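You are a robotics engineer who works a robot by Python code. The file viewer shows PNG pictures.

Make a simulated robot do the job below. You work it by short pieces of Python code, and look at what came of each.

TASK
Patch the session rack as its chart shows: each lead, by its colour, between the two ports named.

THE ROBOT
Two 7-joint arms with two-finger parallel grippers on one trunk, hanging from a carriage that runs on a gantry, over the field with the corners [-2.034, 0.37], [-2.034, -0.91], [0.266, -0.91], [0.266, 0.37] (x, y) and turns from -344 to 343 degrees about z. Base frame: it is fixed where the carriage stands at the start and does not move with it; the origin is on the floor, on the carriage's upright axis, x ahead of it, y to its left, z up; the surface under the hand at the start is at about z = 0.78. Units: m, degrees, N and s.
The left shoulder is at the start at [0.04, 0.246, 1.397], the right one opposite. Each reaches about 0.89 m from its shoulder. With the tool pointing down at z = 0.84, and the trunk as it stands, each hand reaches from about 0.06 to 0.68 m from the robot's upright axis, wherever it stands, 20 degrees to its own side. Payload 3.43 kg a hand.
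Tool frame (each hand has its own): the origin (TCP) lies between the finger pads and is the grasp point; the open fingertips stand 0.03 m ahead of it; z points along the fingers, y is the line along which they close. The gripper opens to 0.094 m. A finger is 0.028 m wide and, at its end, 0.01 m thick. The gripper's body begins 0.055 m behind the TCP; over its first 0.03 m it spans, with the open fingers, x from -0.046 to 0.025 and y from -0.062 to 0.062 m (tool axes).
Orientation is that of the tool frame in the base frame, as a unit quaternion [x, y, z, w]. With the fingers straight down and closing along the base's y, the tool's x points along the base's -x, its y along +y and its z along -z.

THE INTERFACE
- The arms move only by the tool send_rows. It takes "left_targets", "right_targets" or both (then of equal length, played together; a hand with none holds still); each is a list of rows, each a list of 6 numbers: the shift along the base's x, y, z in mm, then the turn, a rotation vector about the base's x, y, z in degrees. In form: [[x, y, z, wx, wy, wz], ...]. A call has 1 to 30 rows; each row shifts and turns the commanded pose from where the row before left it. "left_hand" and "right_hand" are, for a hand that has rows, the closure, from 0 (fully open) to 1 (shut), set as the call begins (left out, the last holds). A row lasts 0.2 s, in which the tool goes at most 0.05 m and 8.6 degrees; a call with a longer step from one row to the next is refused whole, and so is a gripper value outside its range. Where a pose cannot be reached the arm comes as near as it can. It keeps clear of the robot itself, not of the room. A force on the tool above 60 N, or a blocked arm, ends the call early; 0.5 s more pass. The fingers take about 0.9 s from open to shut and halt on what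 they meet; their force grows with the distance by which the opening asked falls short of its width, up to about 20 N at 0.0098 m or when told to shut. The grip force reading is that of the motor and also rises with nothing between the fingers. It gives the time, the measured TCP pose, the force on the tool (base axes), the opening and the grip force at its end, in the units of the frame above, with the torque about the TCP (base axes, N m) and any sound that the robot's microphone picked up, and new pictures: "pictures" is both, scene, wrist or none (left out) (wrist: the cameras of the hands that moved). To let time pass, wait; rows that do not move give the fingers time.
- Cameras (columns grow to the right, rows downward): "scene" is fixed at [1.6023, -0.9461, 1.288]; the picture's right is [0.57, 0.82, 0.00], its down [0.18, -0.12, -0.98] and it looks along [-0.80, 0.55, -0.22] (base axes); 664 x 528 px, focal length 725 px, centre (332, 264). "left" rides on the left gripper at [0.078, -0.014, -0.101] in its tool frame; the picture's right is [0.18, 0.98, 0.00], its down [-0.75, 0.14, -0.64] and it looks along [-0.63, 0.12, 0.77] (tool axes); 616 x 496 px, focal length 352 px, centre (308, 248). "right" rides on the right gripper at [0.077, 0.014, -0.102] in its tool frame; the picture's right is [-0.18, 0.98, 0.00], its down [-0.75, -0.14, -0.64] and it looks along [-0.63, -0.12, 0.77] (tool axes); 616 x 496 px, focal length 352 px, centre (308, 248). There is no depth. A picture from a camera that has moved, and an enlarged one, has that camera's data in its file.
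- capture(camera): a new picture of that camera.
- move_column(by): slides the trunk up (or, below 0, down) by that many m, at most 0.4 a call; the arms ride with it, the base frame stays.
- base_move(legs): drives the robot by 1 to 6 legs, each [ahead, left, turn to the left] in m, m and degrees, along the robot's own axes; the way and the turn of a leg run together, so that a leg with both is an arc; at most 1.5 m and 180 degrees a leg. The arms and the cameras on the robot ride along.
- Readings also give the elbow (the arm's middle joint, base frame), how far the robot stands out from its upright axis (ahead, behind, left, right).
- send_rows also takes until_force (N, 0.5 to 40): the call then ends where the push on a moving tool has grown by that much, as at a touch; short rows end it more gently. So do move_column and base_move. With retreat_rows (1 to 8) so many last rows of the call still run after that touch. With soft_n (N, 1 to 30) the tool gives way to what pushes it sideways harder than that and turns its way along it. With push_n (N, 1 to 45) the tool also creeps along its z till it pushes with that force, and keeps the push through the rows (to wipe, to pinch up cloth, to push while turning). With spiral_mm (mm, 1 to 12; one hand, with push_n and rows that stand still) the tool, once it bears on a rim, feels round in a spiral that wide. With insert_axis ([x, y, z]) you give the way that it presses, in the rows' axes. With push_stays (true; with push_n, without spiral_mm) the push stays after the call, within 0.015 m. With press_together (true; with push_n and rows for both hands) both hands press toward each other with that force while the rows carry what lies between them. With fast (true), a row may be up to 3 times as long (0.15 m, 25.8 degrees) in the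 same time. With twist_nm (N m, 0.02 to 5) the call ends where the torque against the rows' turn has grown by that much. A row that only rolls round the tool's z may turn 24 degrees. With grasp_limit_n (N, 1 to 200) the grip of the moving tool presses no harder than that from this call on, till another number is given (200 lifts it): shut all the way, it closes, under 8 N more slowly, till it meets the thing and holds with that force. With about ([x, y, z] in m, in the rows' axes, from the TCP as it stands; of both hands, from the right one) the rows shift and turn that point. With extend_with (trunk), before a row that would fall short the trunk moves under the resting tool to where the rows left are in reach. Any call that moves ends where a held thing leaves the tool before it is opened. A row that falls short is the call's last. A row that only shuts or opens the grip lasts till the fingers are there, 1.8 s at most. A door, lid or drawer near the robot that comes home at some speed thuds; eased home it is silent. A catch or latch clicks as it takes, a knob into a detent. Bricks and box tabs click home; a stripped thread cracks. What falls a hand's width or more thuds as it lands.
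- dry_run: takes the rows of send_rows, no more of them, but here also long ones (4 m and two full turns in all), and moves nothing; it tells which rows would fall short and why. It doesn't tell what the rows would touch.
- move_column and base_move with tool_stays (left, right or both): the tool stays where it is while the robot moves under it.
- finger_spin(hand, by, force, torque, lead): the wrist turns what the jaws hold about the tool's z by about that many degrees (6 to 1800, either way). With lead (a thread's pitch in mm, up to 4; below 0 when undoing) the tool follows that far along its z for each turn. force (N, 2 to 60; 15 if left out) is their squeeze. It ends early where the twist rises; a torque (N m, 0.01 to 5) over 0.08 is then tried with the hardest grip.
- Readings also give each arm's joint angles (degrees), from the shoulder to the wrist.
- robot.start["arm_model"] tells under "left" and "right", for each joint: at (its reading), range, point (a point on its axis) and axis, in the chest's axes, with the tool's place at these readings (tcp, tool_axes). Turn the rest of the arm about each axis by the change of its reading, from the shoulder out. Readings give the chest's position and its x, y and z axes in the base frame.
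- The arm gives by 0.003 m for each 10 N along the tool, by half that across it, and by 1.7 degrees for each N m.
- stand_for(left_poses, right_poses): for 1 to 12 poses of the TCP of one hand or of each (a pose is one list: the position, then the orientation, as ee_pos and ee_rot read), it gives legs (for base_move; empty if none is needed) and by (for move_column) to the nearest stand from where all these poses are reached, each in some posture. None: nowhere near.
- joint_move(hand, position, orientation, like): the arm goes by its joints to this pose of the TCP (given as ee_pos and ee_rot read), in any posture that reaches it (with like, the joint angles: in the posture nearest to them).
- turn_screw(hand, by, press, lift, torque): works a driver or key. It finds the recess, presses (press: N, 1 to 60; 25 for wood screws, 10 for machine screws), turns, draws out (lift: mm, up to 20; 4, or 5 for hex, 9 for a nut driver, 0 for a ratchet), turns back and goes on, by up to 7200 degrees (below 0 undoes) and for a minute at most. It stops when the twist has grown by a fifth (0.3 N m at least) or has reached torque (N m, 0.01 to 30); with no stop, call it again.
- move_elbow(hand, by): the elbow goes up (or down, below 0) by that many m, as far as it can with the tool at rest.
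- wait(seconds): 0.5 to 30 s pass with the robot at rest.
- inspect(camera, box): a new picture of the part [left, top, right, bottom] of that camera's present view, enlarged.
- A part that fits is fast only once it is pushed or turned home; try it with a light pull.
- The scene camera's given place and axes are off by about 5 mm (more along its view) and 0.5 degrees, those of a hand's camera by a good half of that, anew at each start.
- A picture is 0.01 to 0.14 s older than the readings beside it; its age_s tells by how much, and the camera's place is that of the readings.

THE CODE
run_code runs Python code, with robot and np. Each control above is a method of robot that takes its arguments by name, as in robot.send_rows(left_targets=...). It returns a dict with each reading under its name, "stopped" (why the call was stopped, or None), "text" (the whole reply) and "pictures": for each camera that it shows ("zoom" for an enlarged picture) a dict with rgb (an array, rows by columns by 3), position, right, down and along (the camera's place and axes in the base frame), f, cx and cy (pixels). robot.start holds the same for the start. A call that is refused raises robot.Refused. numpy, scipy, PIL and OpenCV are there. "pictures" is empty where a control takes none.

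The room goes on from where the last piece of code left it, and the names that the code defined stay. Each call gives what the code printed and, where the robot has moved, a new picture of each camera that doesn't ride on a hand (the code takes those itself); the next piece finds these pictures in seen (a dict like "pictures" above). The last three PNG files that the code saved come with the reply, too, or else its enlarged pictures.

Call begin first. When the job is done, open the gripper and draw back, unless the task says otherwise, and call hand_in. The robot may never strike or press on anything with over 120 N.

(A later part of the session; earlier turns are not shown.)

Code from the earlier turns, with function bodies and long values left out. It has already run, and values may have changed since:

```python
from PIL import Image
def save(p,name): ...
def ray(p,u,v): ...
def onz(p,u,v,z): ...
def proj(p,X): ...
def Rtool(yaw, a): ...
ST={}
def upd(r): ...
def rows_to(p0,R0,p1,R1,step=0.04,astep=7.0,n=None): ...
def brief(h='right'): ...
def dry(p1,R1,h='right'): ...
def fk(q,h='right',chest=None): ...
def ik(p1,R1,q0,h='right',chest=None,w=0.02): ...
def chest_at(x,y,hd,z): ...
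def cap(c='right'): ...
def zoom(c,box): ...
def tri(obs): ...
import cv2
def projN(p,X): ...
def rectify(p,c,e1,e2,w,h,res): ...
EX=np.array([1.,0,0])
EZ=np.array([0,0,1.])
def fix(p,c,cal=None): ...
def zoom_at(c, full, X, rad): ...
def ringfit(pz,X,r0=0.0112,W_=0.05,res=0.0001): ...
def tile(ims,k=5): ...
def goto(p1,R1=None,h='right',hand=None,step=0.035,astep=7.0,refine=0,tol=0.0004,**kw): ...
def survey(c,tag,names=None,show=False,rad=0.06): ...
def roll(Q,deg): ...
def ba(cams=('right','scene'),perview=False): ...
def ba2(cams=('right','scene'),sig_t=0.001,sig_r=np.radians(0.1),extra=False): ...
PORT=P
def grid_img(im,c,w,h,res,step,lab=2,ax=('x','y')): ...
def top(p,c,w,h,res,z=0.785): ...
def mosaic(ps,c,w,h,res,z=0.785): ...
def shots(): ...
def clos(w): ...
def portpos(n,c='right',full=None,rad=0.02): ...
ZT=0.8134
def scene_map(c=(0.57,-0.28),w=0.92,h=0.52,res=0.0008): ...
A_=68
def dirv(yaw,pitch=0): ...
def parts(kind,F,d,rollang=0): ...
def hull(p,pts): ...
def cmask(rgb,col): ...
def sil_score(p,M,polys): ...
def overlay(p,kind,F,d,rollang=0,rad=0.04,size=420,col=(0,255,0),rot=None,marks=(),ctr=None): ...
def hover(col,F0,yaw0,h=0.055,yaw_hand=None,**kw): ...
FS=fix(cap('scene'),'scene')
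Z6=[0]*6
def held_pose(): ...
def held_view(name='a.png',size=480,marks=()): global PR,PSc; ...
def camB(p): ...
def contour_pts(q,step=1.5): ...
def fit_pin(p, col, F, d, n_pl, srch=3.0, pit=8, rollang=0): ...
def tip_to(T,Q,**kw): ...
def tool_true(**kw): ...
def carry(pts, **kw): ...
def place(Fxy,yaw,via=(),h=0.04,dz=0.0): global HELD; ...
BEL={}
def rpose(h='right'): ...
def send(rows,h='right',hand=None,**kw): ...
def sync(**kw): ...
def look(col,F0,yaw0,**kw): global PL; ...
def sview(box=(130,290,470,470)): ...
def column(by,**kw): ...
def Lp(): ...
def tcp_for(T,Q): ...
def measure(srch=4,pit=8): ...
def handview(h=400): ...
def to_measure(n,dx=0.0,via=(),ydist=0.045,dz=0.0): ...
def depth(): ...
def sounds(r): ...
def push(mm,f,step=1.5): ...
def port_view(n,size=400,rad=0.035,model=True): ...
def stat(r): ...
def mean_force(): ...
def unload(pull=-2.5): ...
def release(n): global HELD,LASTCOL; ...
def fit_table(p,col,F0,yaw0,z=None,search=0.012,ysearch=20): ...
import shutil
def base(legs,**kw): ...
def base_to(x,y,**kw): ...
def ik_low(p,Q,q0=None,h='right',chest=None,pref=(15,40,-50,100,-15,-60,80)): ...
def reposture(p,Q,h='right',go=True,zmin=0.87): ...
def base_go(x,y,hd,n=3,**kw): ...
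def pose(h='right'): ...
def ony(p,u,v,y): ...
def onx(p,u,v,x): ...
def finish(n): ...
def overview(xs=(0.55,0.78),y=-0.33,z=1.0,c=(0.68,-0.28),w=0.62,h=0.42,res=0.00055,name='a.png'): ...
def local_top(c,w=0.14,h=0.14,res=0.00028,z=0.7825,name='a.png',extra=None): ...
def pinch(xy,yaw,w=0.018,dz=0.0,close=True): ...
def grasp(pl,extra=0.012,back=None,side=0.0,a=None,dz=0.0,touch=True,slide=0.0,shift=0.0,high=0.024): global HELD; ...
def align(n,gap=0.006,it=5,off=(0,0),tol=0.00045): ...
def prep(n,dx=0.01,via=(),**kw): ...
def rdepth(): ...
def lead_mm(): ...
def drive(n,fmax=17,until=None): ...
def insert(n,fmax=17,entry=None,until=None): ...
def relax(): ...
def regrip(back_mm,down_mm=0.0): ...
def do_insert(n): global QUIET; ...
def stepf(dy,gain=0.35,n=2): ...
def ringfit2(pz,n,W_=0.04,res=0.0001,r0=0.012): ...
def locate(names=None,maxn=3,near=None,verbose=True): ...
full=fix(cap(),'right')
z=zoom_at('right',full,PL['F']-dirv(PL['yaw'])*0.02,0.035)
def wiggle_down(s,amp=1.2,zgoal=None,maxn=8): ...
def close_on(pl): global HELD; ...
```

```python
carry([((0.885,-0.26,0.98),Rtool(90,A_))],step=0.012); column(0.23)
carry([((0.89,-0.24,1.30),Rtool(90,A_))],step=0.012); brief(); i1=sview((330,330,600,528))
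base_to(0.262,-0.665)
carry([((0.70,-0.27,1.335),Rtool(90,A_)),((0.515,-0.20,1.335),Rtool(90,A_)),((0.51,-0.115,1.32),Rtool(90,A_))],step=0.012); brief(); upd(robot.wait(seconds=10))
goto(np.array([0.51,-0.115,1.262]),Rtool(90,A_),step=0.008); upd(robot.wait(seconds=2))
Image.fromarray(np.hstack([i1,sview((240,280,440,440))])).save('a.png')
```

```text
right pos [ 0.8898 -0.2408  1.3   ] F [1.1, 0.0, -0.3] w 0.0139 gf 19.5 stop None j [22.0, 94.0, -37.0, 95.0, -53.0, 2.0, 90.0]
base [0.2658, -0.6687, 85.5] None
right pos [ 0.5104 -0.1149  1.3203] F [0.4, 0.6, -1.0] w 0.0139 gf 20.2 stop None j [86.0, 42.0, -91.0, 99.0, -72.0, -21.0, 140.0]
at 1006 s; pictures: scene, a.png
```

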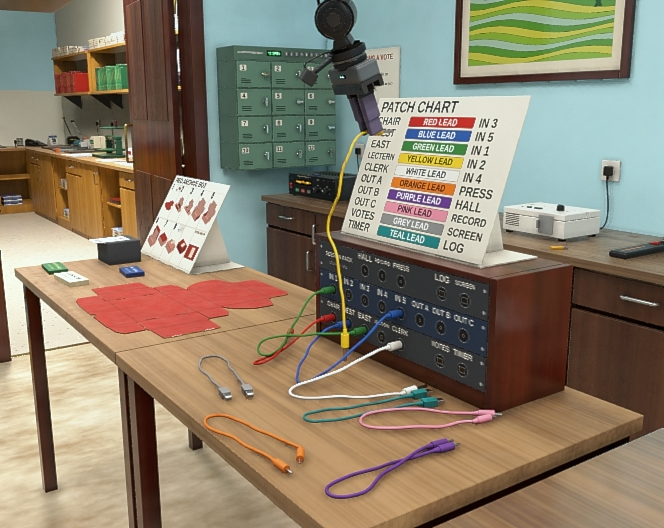

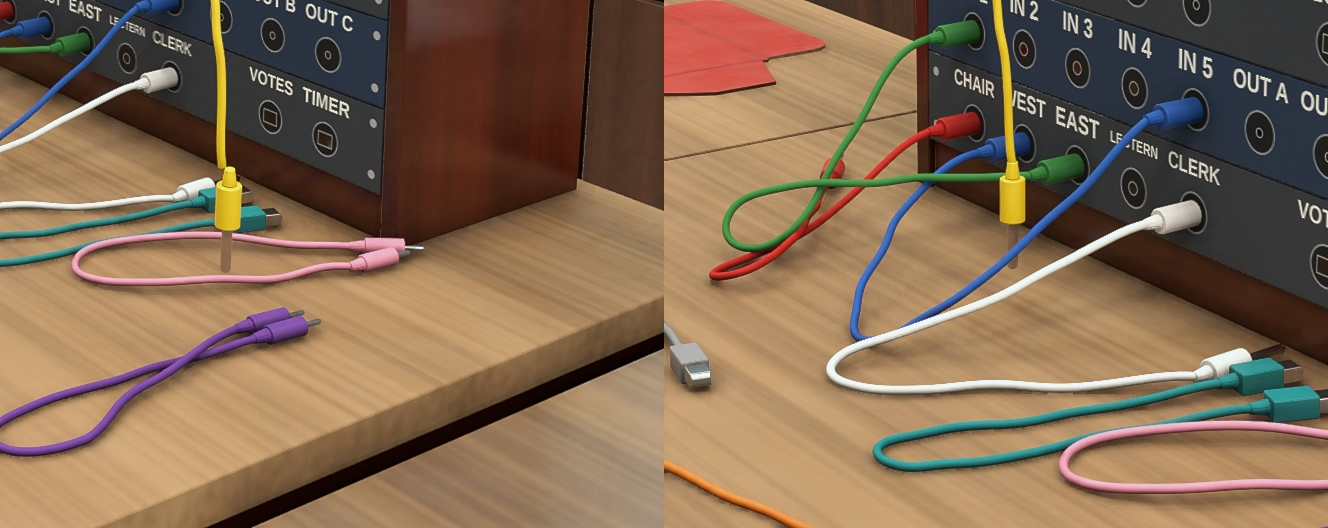

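```python
carry([((0.507,-0.125,1.24),Rtool(90,A_)),((0.48,-0.19,1.17),Rtool(90,A_))],step=0.007); i1=sview((240,280,440,440))
carry([((0.45,-0.215,1.12),Rtool(90,A_))],step=0.008); column(-0.14); brief()
Image.fromarray(np.hstack([i1,sview((220,280,440,440))])).save('a.png')
```

```text
right pos [ 0.451  -0.2147  0.981 ] F [0.6, 0.0, 0.9] w 0.0139 gf 20.3 stop None j [66.0, 37.0, -104.0, 101.0, -49.0, -41.0, 138.0]
at 1015 s; pictures: scene, a.png
```

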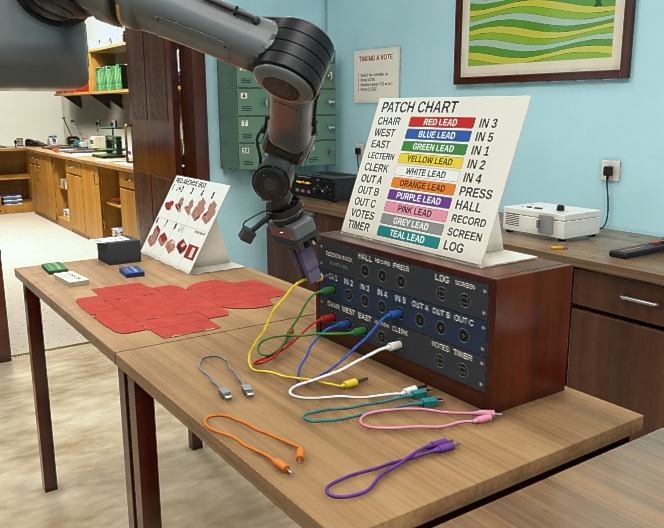

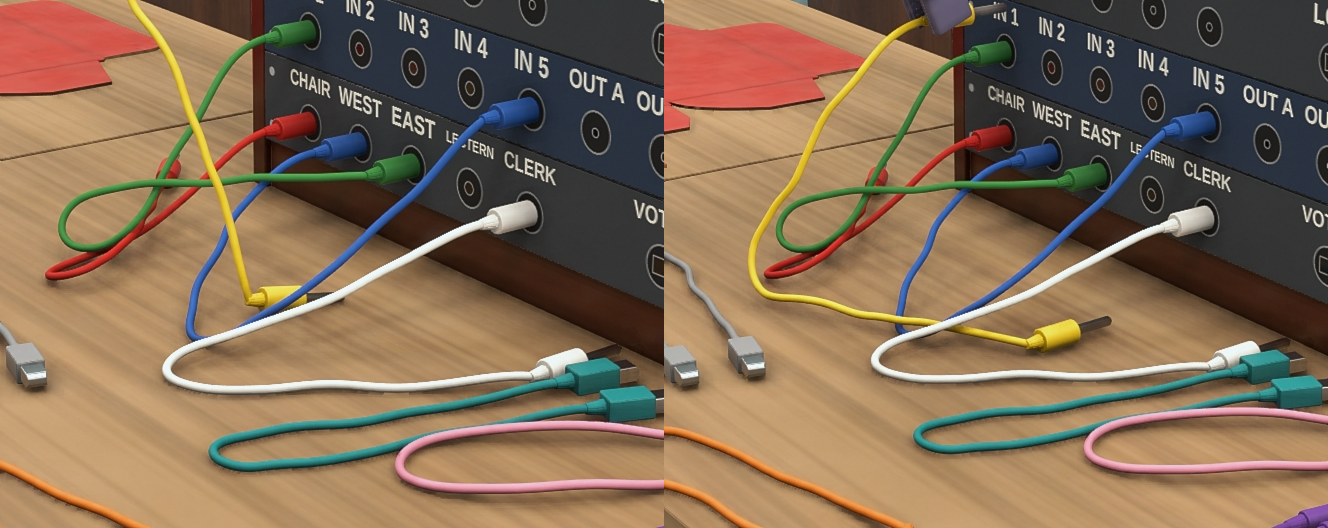

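```python
column(-0.06,tool_stays='right')
carry([((0.39,-0.19,0.965),Rtool(95,A_))],step=0.008); i1=sview((220,280,440,440)); brief()
Image.fromarray(np.hstack([i1,cv2.resize(handview(),(813,528))])).save('a.png')
```

```text
right pos [ 0.39   -0.1897  0.965 ] F [0.3, -0.3, 0.0] w 0.0139 gf 19.9 stop None j [70.0, 28.0, -99.0, 98.0, -59.0, -38.0, 142.0]
at 1019 s; pictures: scene, a.png
```

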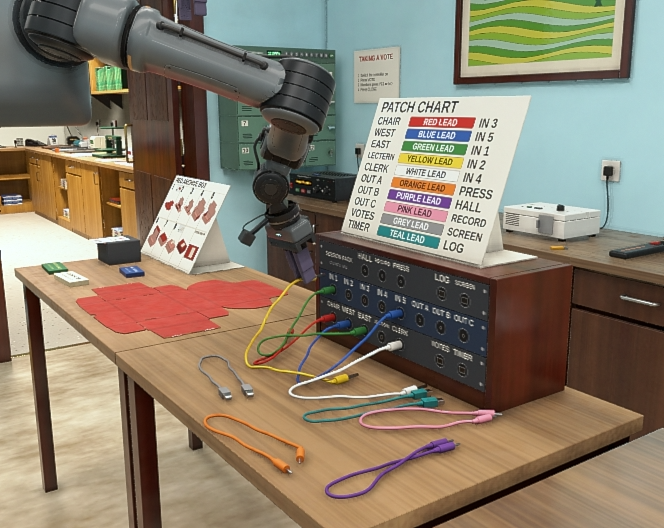

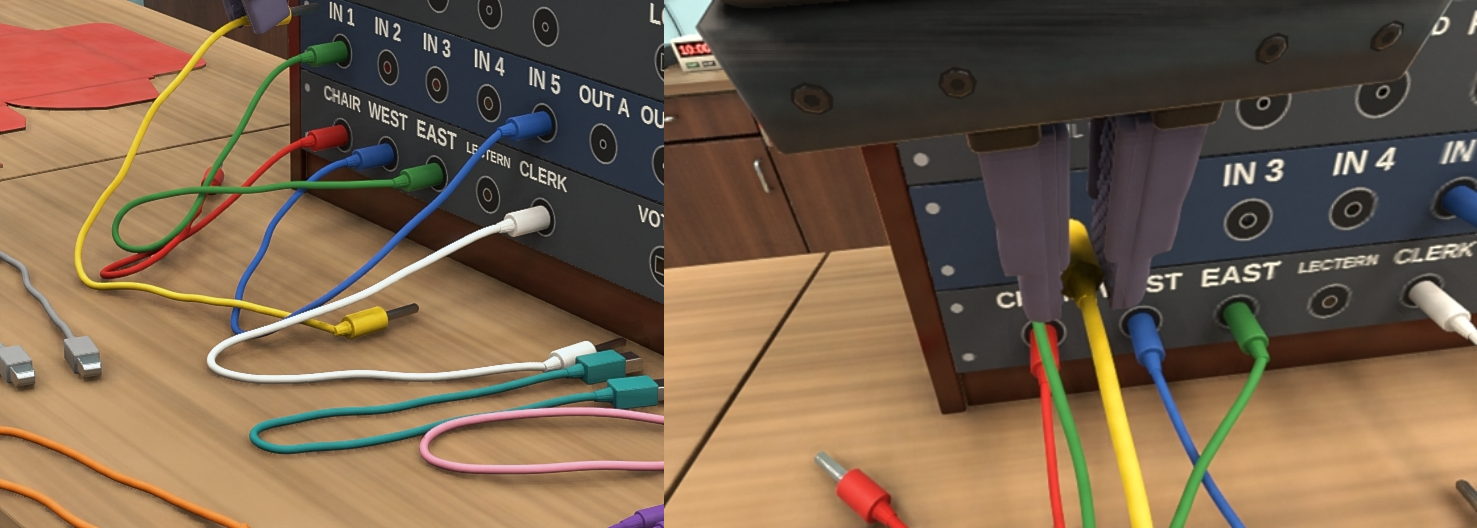

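```python
def find_scene(col,c,yaw0=90,search=0.03,ysearch=60):
    ps=fix(zoom_at('scene',FS,np.array([c[0],c[1],0.788]),0.06),'scene'); F,yaw,q=fit_table(ps,col,c,yaw0,search=search,ysearch=ysearch)
    print('scene fit',col,F.round(3),round(yaw),round(q,2)); return F,yaw
carry([((0.32,-0.18,0.96),Rtool(92,A_))],step=0.008); brief()
find_scene('yellow',(0.54,-0.21),80)
Image.fromarray(sview((200,280,440,440))).save('a.png')
```

```text
right pos [ 0.3199 -0.1795  0.9599] F [-0.2, 0.2, 0.1] w 0.0139 gf 20.2 stop None j [68.0, 16.0, -98.0, 88.0, -64.0, -40.0, 149.0]
scene fit yellow [ 0.501 -0.227  0.788] 130 -0.52
at 1021 s; pictures: scene, a.png
```

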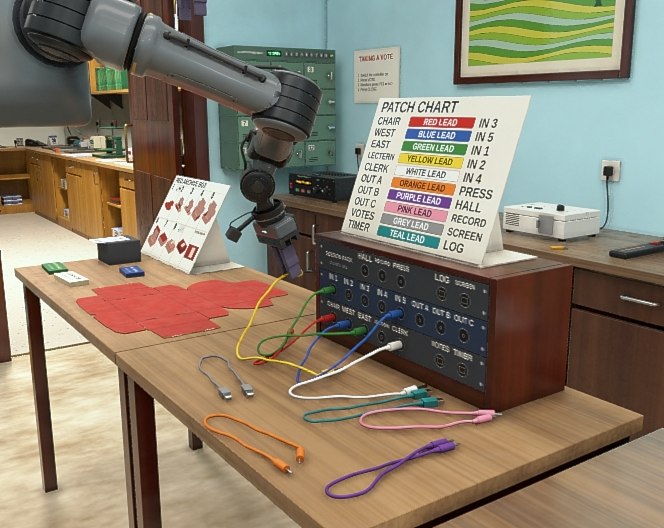

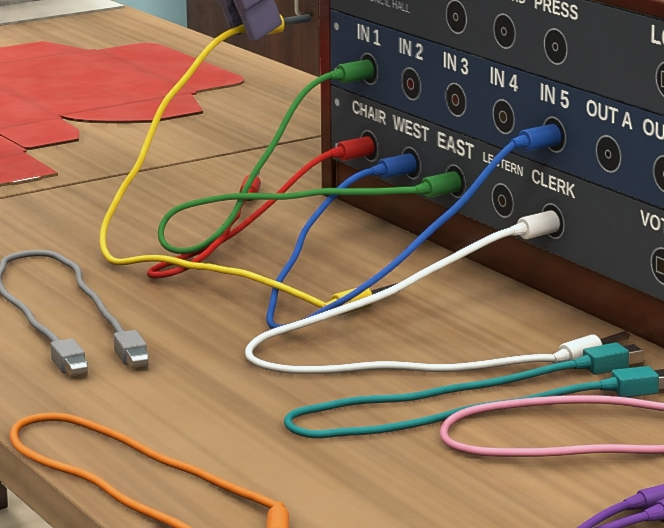

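```python
carry([((0.40,-0.20,0.945),Rtool(92,A_))],step=0.008)
print(ST['right_elbow']); upd(robot.move_elbow(hand='right',by=-0.10)); brief(); print(ST['right_elbow'])
Q=Rtool(58,A_); print(dry(tcp_for(PORT['IN2']+[0.02,-0.05,0.012],Q),Q)[:150])
HELD['Ft']=HELD['Ft']-HELD['dt']*0.003
prep('IN2',dx=0.02,dz=0.012,ydist=0.05)
Image.fromarray(sview((200,280,440,440))).save('b.png')
```

```text
[0.6724, -0.3723, 1.2903]
right pos [ 0.3996 -0.1999  0.945 ] F [-0.2, -0.6, 0.0] w 0.0139 gf 20.2 stop None j [43.0, 30.0, -66.0, 97.0, -67.0, -55.0, 124.0]
[0.6706, -0.4399, 1.1909]
every row is in reach
right pos [ 0.4168 -0.2004  0.9393] F [-0.4, 0.4, -0.8] w 0.0139 gf 19.6 stop None j [14.0, 13.0, -32.0, 96.0, -41.0, -90.0, 100.0]
locate ['IN2', 'IN1', 'WEST'] [ 1.2  -2.07 -0.3 ] res [(90, 0.01, -0.15), (65, 0.08, 0.14), (65, 0.05, 0.17)]
in hand: shift [3.19 1.34 0.13] score 1.36 tilt 68.2 face ahead of finger/box mm 3.0 4.9
locate ['IN4', 'IN1', 'LECTERN'] [ 1.28 -1.33 -1.78] res [(90, 0.08, -0.12), (65, 0.3, 0.33), (90, 0.09, -0.16)]
 tip err mm [ 2.   -0.82 -0.68] rot [-0.39  0.03 -0.18] 3
 tip err mm [ 0.74 -1.2  -0.68] rot [-0.14  0.1  -0.16] 3
 tip err mm [ 0.34 -0.88  0.46] rot [-0.3   0.03 -0.16] 3
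 tip err mm [ 0.3  -1.02  0.26] rot [-0.31  0.04 -0.17] 3
right pos [ 0.4253 -0.1668  0.9255] F [-0.2, 0.6, 0.3] w 0.0139 gf 19.7 stop None j [20.0, 19.0, -33.0, 90.0, -53.0, -70.0, 82.0]
at 1031 s; pictures: scene, a.png, b.png
```

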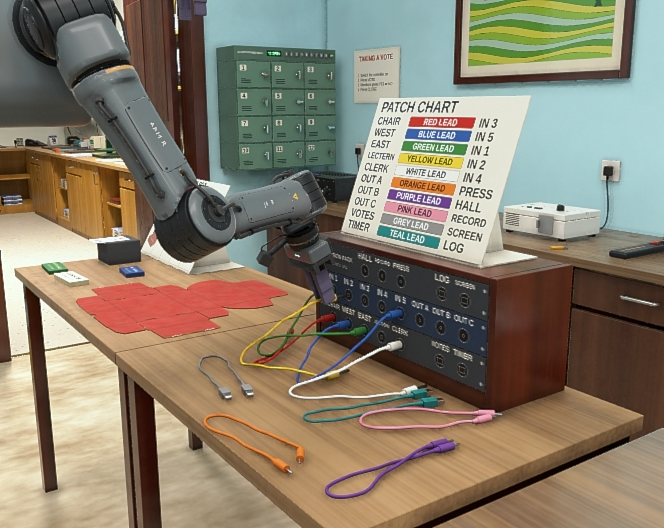

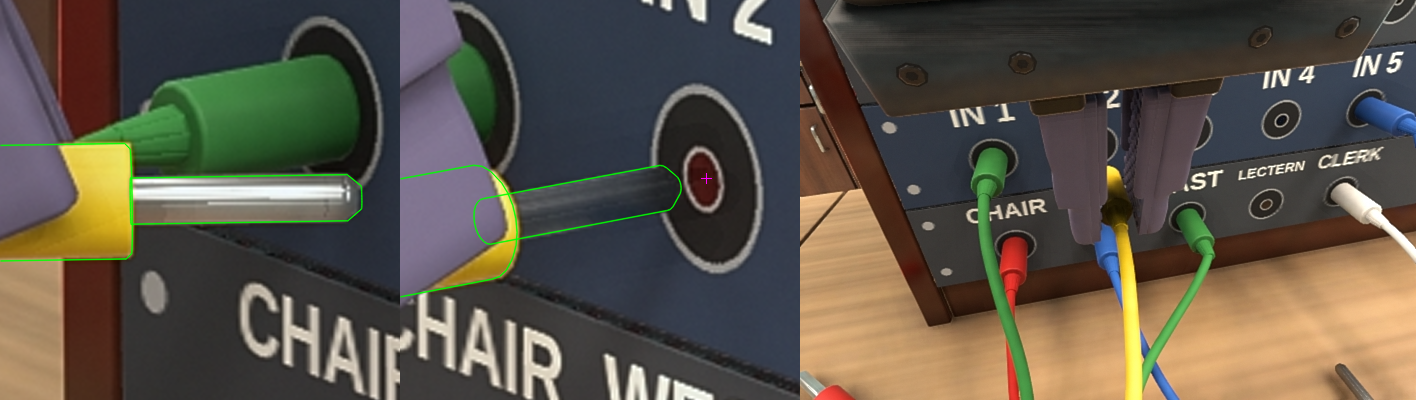

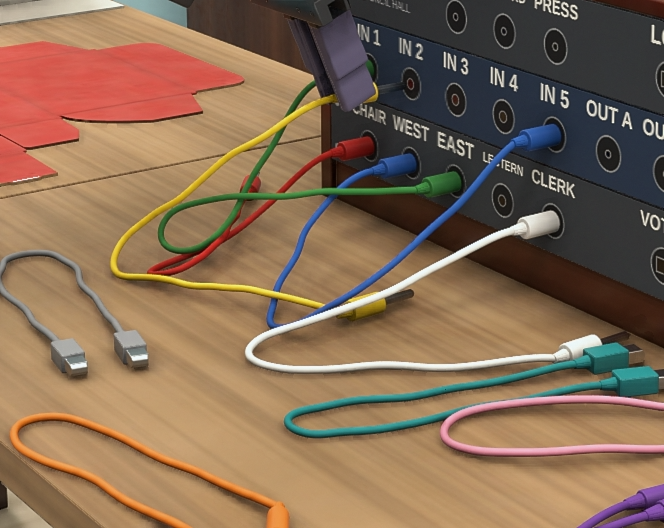

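```python
if do_insert('IN2'):
    shutil.copy('a.png','b.png')
    carry([((0.47,-0.22,0.98),Rtool(90,A_))]); upd(robot.move_elbow(hand='right',by=0.08)); brief(); print(ST['right_elbow'])
    goto(np.array([0.535,-0.24,0.95]),Rtool(90,80),hand=clos(0.07)); brief()
    local_top((0.54,-0.21),w=0.18,h=0.18,res=0.0004,z=0.788,extra=sview((260,310,420,420)))
```

```text
push 10.0 depth 5.0 F [0.6, 0.0, -0.7] M [-0.05, 0.02, -0.02] stop False []
(8:-0,0,-0) (10:-0,-1,0) (12:-1,-2,1) (16:-0,-3,1) (16:-0,-3,1) (19:0,-5,1) (19:0,-7,1) (21:1,-10,2) (22:-0,-9,0) (26:0,-9,0) (28:-0,-9,0) (29:0,-9,0) heard: snap (30:-0,-9,-0) (31:-1,-12,1) snapped True depth 29.8 of 30.0
(31:0,-5,-3) (31:-0,-1,-4) (31:0,-0,-3) (30:0,-0,-1) (31:-0,4,-1) (30:0,-1,3) right pos [ 0.4265 -0.1554  0.9637] F [0.0, -0.1, 0.1] w 0.025 gf 0.0 stop None j [20.0, 13.0, -23.0, 92.0, -66.0, -76.0, 85.0]
right pos [ 0.4698 -0.2196  0.9805] F [-1.0, 0.0, 0.6] w 0.025 gf 0.2 stop None j [4.0, -1.0, 2.0, 107.0, -75.0, -89.0, 68.0]
[0.5091, -0.5915, 1.0709]
right pos [ 0.5352 -0.2398  0.9501] F [-0.1, 0.0, 0.4] w 0.0698 gf 0.1 stop None j [5.0, -12.0, 21.0, 102.0, -66.0, -100.0, 39.0]
at 1063 s; pictures: scene, b.png, a.png
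```

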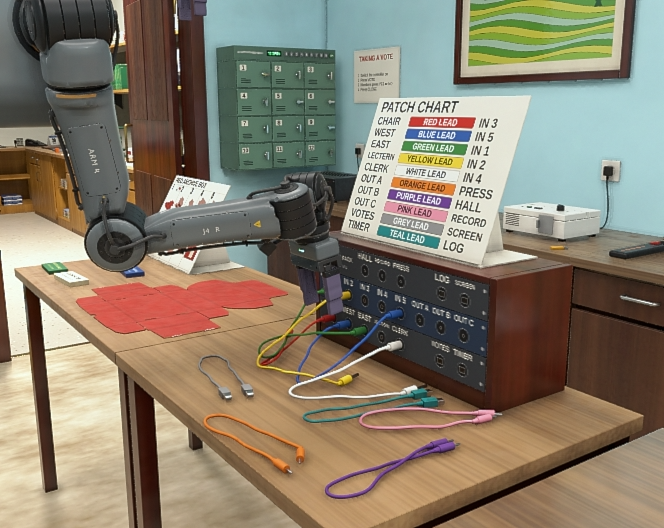

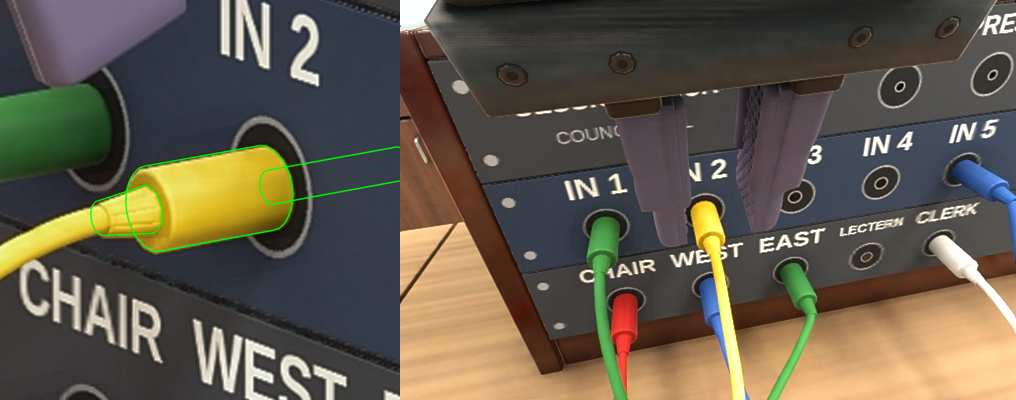

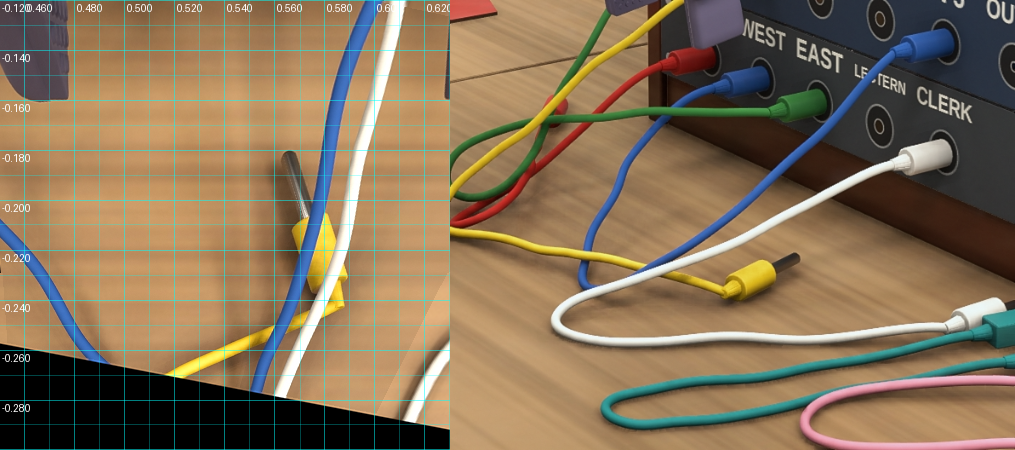

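```python
def restore(y_back=-0.82,y_work=-0.665):
    column(1.53-ST['chest position'][2]); base_to(0.262,y_back)
    for tgt in [(0.58,y_back+0.42,1.09),(0.68,y_back+0.38,1.10),(0.80,y_back+0.35,1.12)]:
        try:
            q,e,m,el=ik(np.array(tgt),Rtool(90,A_),np.array([40,65,-65,100,-50,-30,100.]),w=0.005)
            upd(robot.joint_move(hand='right',position=list(tgt),orientation=[float(x) for x in Rtool(90,A_).as_quat()],like=[float(x) for x in q])); BEL.clear(); brief(); break
        except (robot.Refused,AssertionError) as e: print('no',e)
    base_to(0.262,y_work); column(1.39-ST['chest position'][2]); brief(); print(ST['right_elbow'])
restore()
hover('yellow',(0.574,-0.206),112,h=0.085,yaw_hand=105)
```

```text
base [0.2607, -0.8187, 85.6] None
right pos [ 0.5803 -0.4003  1.0895] F [-0.7, -0.3, -0.4] w 0.0698 gf 0.2 stop None j [42.0, 62.0, -68.0, 113.0, -55.0, -40.0, 117.0]
base [0.2621, -0.6639, 85.5] None
right pos [ 0.5812 -0.245   0.9497] F [0.5, 1.0, -0.1] w 0.0698 gf 0.0 stop None j [42.0, 62.0, -68.0, 113.0, -55.0, -40.0, 117.0]
[0.8017, -0.5315, 1.2603]
locate ['LECTERN', 'VOTES'] [-1.21  0.54 -0.87] res [(90, 0.08, -0.11), (90, 0.08, 0.13)]
plug yellow [ 0.5737 -0.2088  0.7878] 107.6 q 0.36
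right pos [ 0.5796 -0.2381  0.8981] F [0.5, -0.2, -0.4] w 0.0597 gf 0.1 stop None j [39.0, 60.0, -71.0, 104.0, -43.0, -32.0, 92.0]
at 1076 s; pictures: scene, a.png
```

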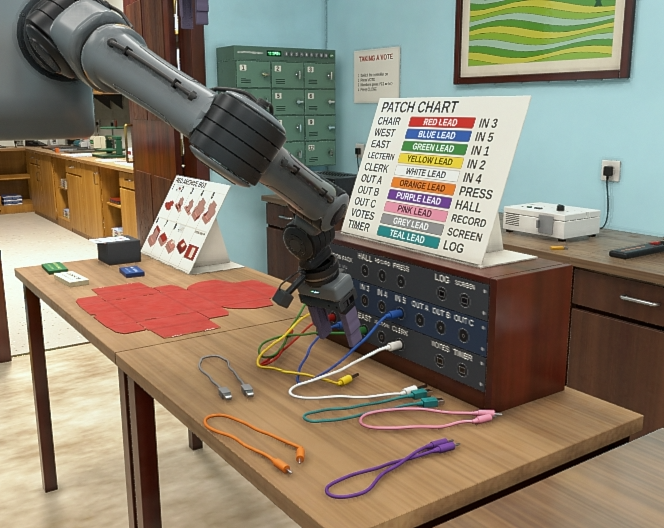

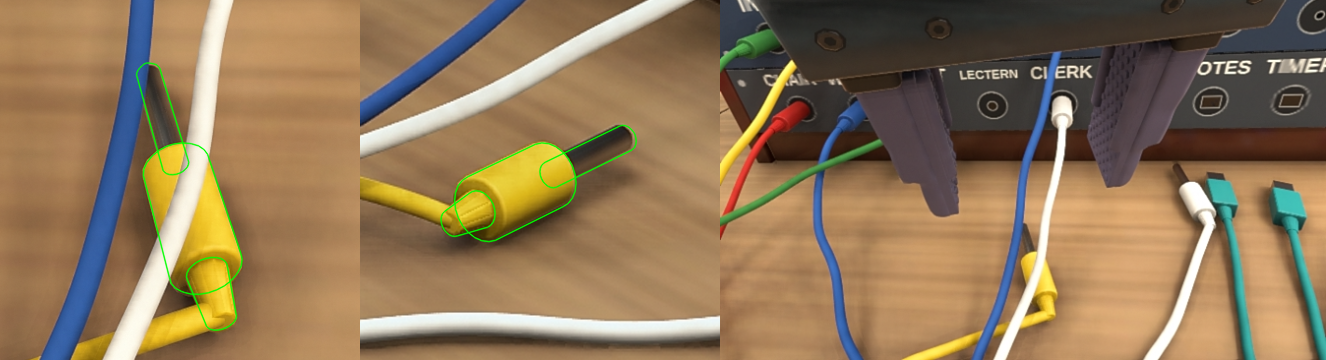

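```python
d=dirv(PL['yaw']); s=np.cross(d,EZ); Q=Rtool(PL['yaw'],A_); pg=PL['F']-d*0.0255; pg[2]=ZT+0.0175
send([Z6]*2,hand=clos(0.026))
p0=pg+np.array([-0.055,0.005,0]); goto(p0+[0,0,0.06],Q,step=0.015); goto(p0,Q,step=0.008,until_force=4)
r=goto(pg,Q,step=0.005,until_force=5); brief()
full=fix(cap(),'right'); z=zoom_at('right',full,PL['F']-d*0.02,0.05)
Image.fromarray(np.hstack([np.asarray(z['rgb'])[::-1,::-1],sview((270,310,420,430))[:496]])).save('a.png')
```

```text
right pos [ 0.5819 -0.2328  0.831 ] F [-0.6, 0.3, 1.0] w 0.0256 gf 0.1 stop None j [36.0, 54.0, -74.0, 93.0, -33.0, -28.0, 81.0]
at 1084 s; pictures: scene, a.png
```

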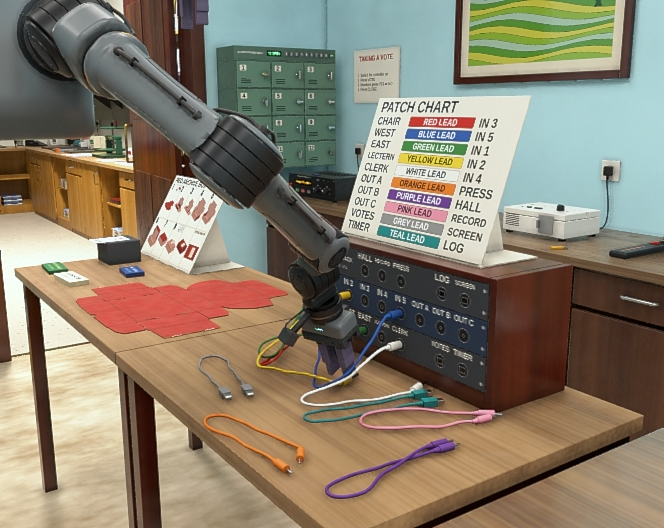

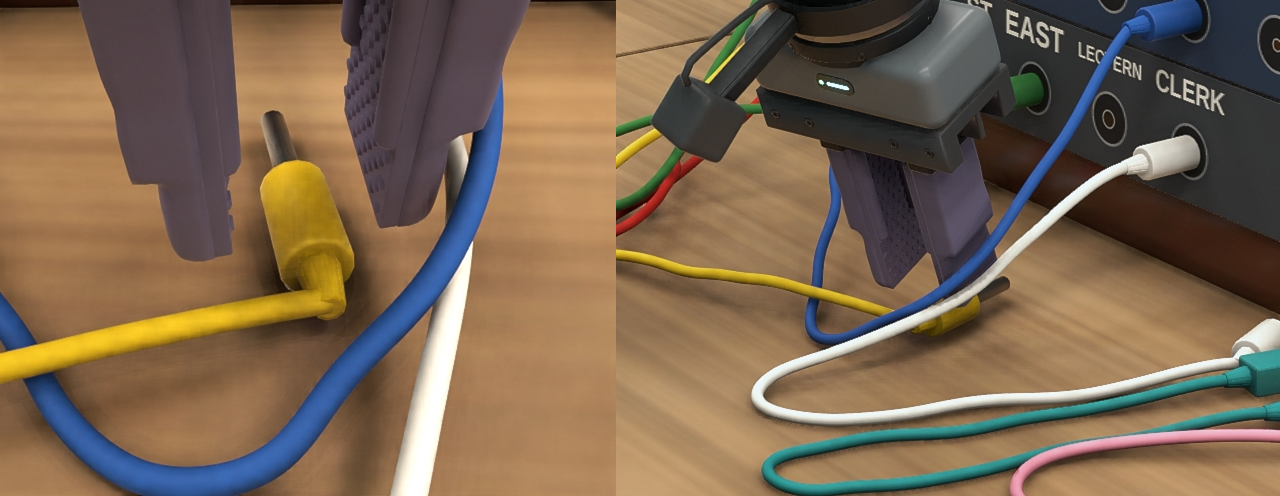

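```python
def down_and_close(pl):
    b0=pose()[0]; r=goto(np.array([b0[0],b0[1],ZT+0.005]),None,step=0.004,until_force=4)
    if not r['stopped']: r=send([[0,0,-1,0,0,0]]*9,until_force=2.0)
    zc=ST['right_ee_pos'][2]; print('touch z',zc,bool(r['stopped']))
    if zc>ZT+0.0025: print('too high'); return False
    send([[0,0,0.4,0,0,0]]); BEL['right']=np.array([b0[0],b0[1],ZT]); close_on(pl); return True
if down_and_close(PL):
    send([[0,0,6,0,0,0]]*2+[[-9,2,5,0,0,0]]*5); brief()
    prep('LECTERN',dx=0.0,dz=0.035,ydist=0.05,via=[((0.525,-0.215,0.90),Rtool(85,A_))])
    Image.fromarray(sview((240,280,440,440))).save('b.png')
else: Image.fromarray(handview()).save('a.png')
```

```text
touch z 0.8135 True
right pos [ 0.5819 -0.2328  0.8134] F [-0.1, 0.3, 0.8] w 0.0137 gf 20.0 stop None j [36.0, 53.0, -77.0, 90.0, -30.0, -27.0, 80.0]
right pos [ 0.5367 -0.2234  0.8511] F [0.0, -0.2, -0.2] w 0.0137 gf 20.1 stop None j [38.0, 51.0, -74.0, 96.0, -38.0, -34.0, 86.0]
right pos [ 0.5075 -0.2016  0.8999] F [0.3, -0.5, 0.3] w 0.0136 gf 19.6 stop None j [37.0, 35.0, -59.0, 93.0, -74.0, -61.0, 152.0]
locate ['EAST', 'WEST'] [ 1.05 -1.49 -1.05] res [(65, 0.04, 0.15), (57, 0.04, -0.18)]
in hand: shift [-1.73 -0.66 -0.51] score 1.31 tilt 67.6 face ahead of finger/box mm -0.5 2.4
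locate ['EAST', 'VOTES', 'WEST'] [ 1.35 -1.32 -0.77] res [(64, 0.14, 0.81), (90, 0.18, -0.35), (65, 0.29, 0.58)]
 tip err mm [ 0.84 -1.34 -0.96] rot [-0.23  0.19 -0.08] 3
 tip err mm [ 1.59 -1.43 -0.38] rot [-0.23  0.24  0.07] 3
 tip err mm [ 0.71 -0.87  0.3 ] rot [-0.22  0.25  0.08] 3
 tip err mm [-0.21 -0.18  0.28] rot [-0.21  0.22  0.03] 3
right pos [ 0.5369 -0.1641  0.865 ] F [0.1, 0.7, -0.3] w 0.0136 gf 20.1 stop None j [43.0, 43.0, -72.0, 88.0, -44.0, -40.0, 103.0]
at 1096 s; pictures: scene, a.png, b.png
```

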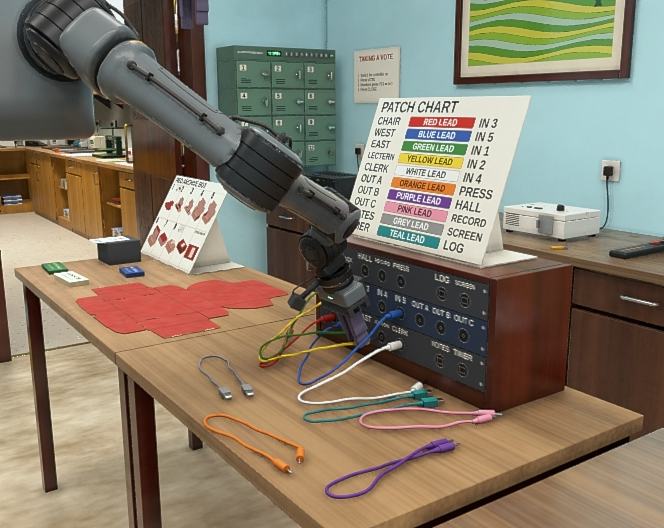

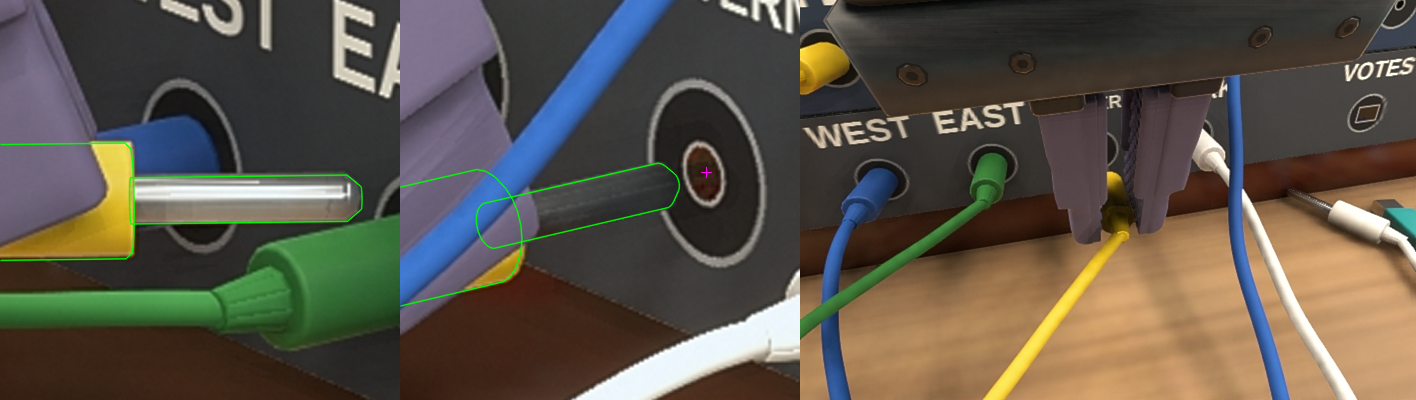

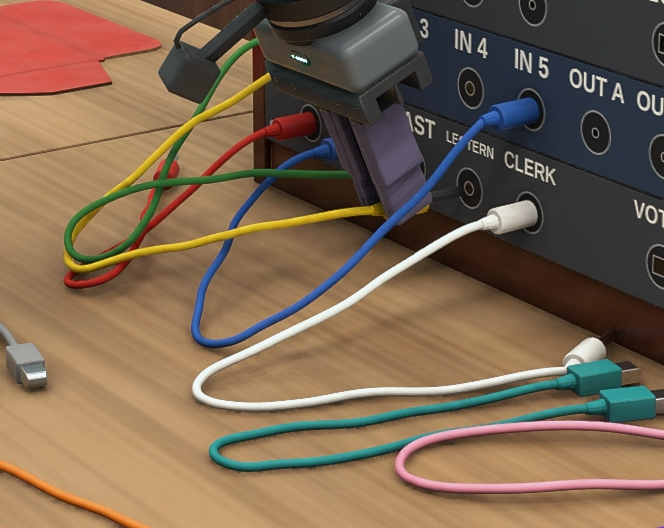

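```python
do_insert('LECTERN')
Image.fromarray(sview((240,280,440,440))).save('b.png')
```

```text
push 10.8 depth 5.0 F [-0.9, -0.4, 0.1] M [-0.01, -0.01, 0.04] stop False []
(9:-0,-0,0) (11:0,-1,0) (11:0,-4,2) (14:-0,-3,-0) (16:0,-3,-0) (18:0,-5,1) (20:0,-8,2) (21:0,-10,1) (23:0,-9,0) (26:1,-9,1) (27:0,-9,1) (28:0,-9,-1) snapped False depth 27.5 of 30.0
(28:-0,-4,-3) (28:-0,-3,-3) (28:-1,-2,-2) (28:0,-3,0) (28:0,-0,-0) right pos [ 0.5378 -0.133   0.8642] F [-0.5, 0.5, 0.7] w 0.0137 gf 20.0 stop None j [46.0, 40.0, -72.0, 81.0, -45.0, -37.0, 101.0]
(28:1,-3,1) (28:-1,-8,4) (28:1,-11,4) (29:0,-10,2) heard: snap (30:1,-9,-0) (30:1,-12,1) snapped True depth 29.9 of 30.0
(30:-0,-6,-3) (30:0,-5,-1) (30:0,-2,-4) (30:1,-0,-4) (30:0,-0,0) (30:-1,3,-0) (30:-1,2,-0) right pos [ 0.5386 -0.1562  0.9012] F [-0.4, -0.6, 0.3] w 0.025 gf 0.1 stop None j [45.0, 44.0, -68.0, 91.0, -52.0, -40.0, 108.0]
at 1140 s; pictures: scene, a.png, b.png
```

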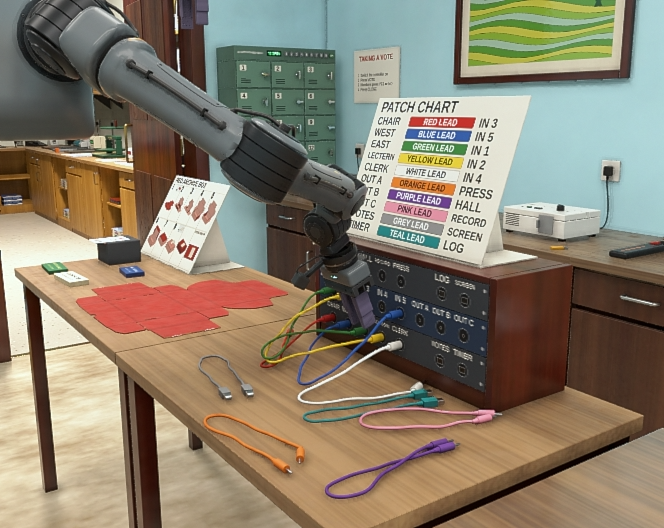

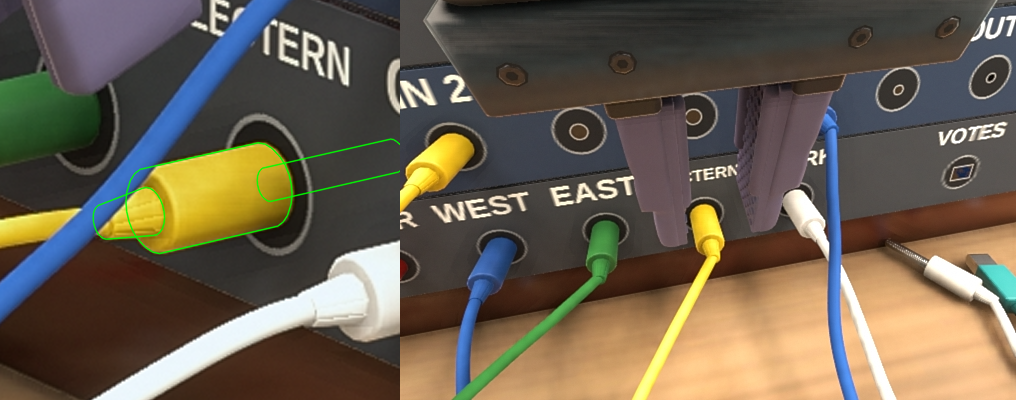

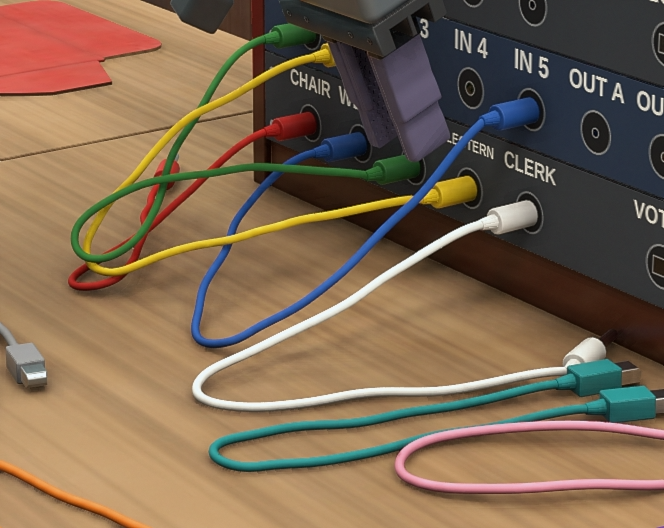

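```python
carry([((0.52,-0.21,0.97),Rtool(95,A_)),((0.30,-0.20,0.965),Rtool(115,A_))]); brief()
hover('red',(0.245,-0.14),150,yaw_hand=120,search=0.02,ysearch=30)
```

```text
right pos [ 0.3003 -0.1993  0.9654] F [0.4, 0.0, -0.5] w 0.025 gf 0.0 stop None j [53.0, 20.0, -74.0, 96.0, -72.0, -47.0, 118.0]
locate [] [-0.  0.  0.] res []
plug red [ 0.2602 -0.1468  0.7878] 140.7 q 0.88
right pos [ 0.2577 -0.1686  0.8695] F [0.5, 0.9, -0.2] w 0.0598 gf 0.1 stop None j [51.0, 12.0, -83.0, 74.0, -48.0, -40.0, 94.0]
at 1145 s; pictures: scene, a.png
```

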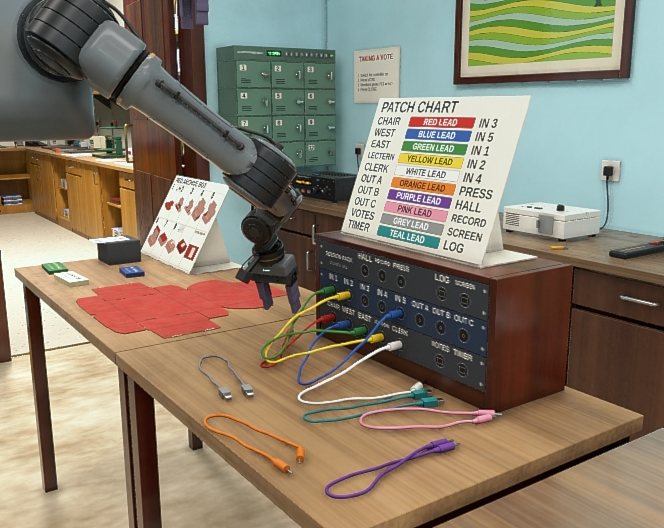

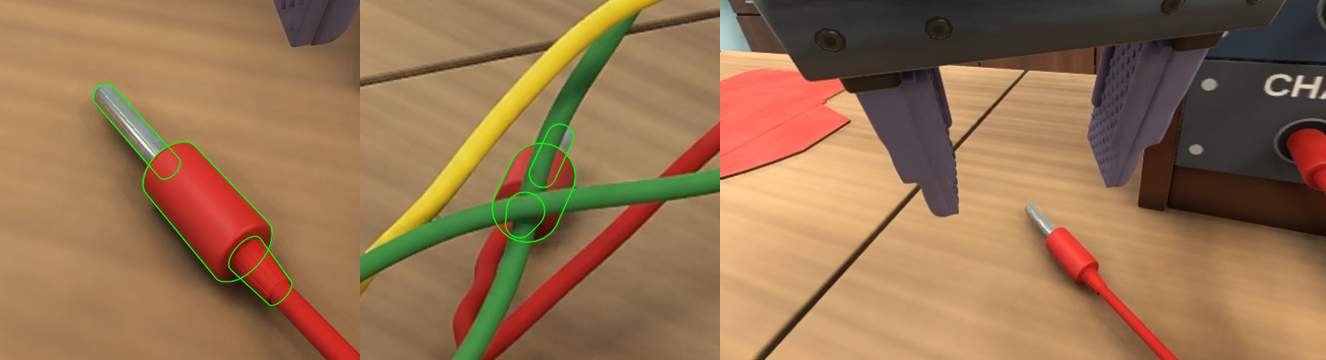

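```python
def reyaw(pl,y):
    q=dict(pl); cen=pl['F']-dirv(pl['yaw'])*0.015; q['yaw']=y; q['F']=cen+dirv(y)*0.015; return q
if grasp(reyaw(PL,130),extra=0.014):
    send([[-3,-3,10,0,0,0]]*3)
    carry([((0.27,-0.21,0.93),Rtool(105,A_)),((0.33,-0.23,0.975),Rtool(95,A_))],step=0.012); brief(); i1=sview((220,270,420,430))
    carry([((0.46,-0.215,0.975),Rtool(88,A_))],step=0.01); brief()
    Image.fromarray(np.hstack([i1,sview((220,270,420,430))])).save('b.png')
    Q=Rtool(60,A_); print(dry(tcp_for(PORT['IN3']+[0.03,-0.05,0.012],Q),Q)[:150])
```

```text
touch z 0.8122 True
right pos [ 0.2796 -0.1655  0.8134] F [0.0, 0.0, -0.9] w 0.0138 gf 19.7 stop None j [50.0, 13.0, -88.0, 66.0, -39.0, -30.0, 78.0]
right pos [ 0.3312 -0.2297  0.9749] F [-0.2, 1.0, 0.2] w 0.0138 gf 20.1 stop None j [55.0, 22.0, -78.0, 103.0, -83.0, -52.0, 152.0]
right pos [ 0.4604 -0.2153  0.9749] F [0.7, -0.2, 0.3] w 0.0138 gf 19.8 stop None j [63.0, 42.0, -86.0, 110.0, -70.0, -42.0, 147.0]
every row is in reach
at 1159 s; pictures: scene, b.png
```

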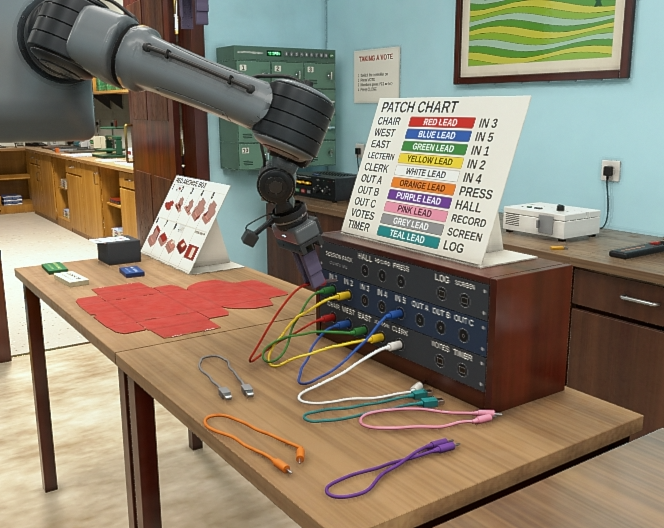

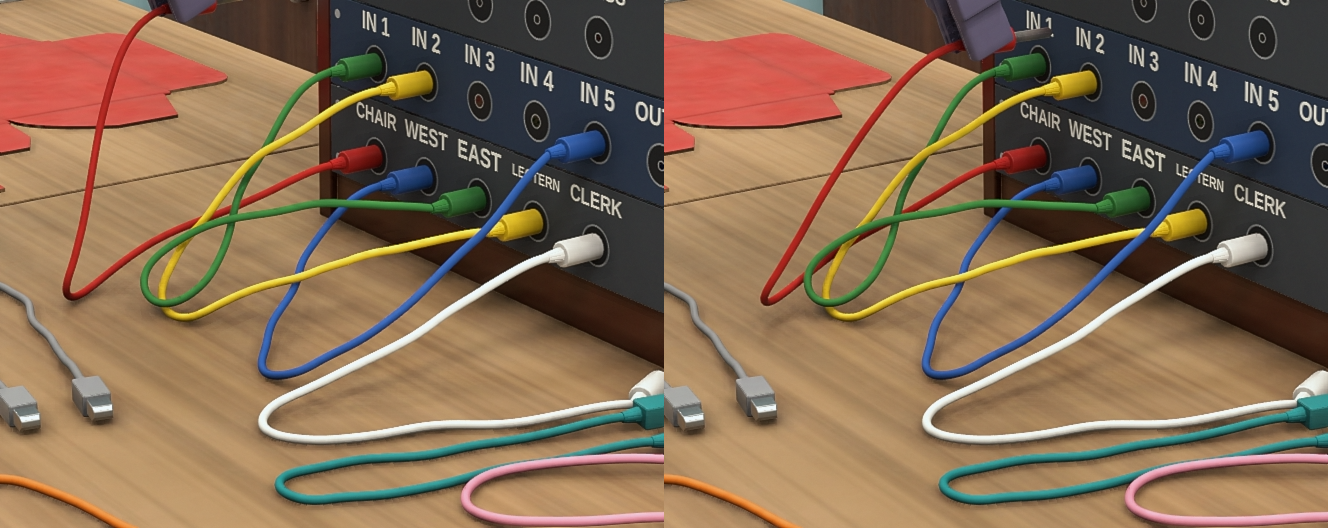

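```python
def to_measure(n,dx=0.0,via=(),ydist=0.045,dz=0.0,yaw=60):
    Q=Rtool(yaw,A_); T=PORT[n]+np.array([dx,-ydist,dz]); carry(list(via)+[(tcp_for(T,Q),Q)],step=0.015); brief()
prep('IN3',dx=0.03,dz=0.012,ydist=0.05)
```

```text
right pos [ 0.4827 -0.2038  0.9389] F [-0.1, 0.2, -0.4] w 0.0138 gf 20.5 stop None j [54.0, 35.0, -78.0, 98.0, -81.0, -52.0, 172.0]
locate ['IN3', 'IN2', 'EAST'] [ 0.42 -3.6  -0.56] res [(90, 0.02, -0.3), (65, 0.04, 0.1), (66, 0.02, 0.51)]
in hand: shift [-0.34  0.73  0.15] score 1.24 tilt 68.1 face ahead of finger/box mm 2.4 4.4
locate ['IN2', 'WEST', 'LECTERN'] [ 0.81 -0.39 -0.27] res [(64, 0.05, 0.06), (65, 0.03, 0.25), (66, 0.03, -0.13)]
 tip err mm [ 0.46 -0.85 -0.02] rot [ 0.15 -0.18 -0.18] 3
 tip err mm [ 1.04 -0.77 -0.01] rot [ 0.23 -0.08 -0.  ] 3
 tip err mm [ 0.51 -1.07  0.05] rot [ 0.23 -0.12 -0.12] 3
 tip err mm [-0.37 -1.19  0.12] rot [ 0.23 -0.12 -0.11] 3
right pos [ 0.4817 -0.1657  0.9263] F [-0.8, 0.0, -0.4] w 0.0137 gf 20.5 stop None j [56.0, 40.0, -82.0, 95.0, -58.0, -40.0, 125.0]
at 1164 s; pictures: scene, a.png
```

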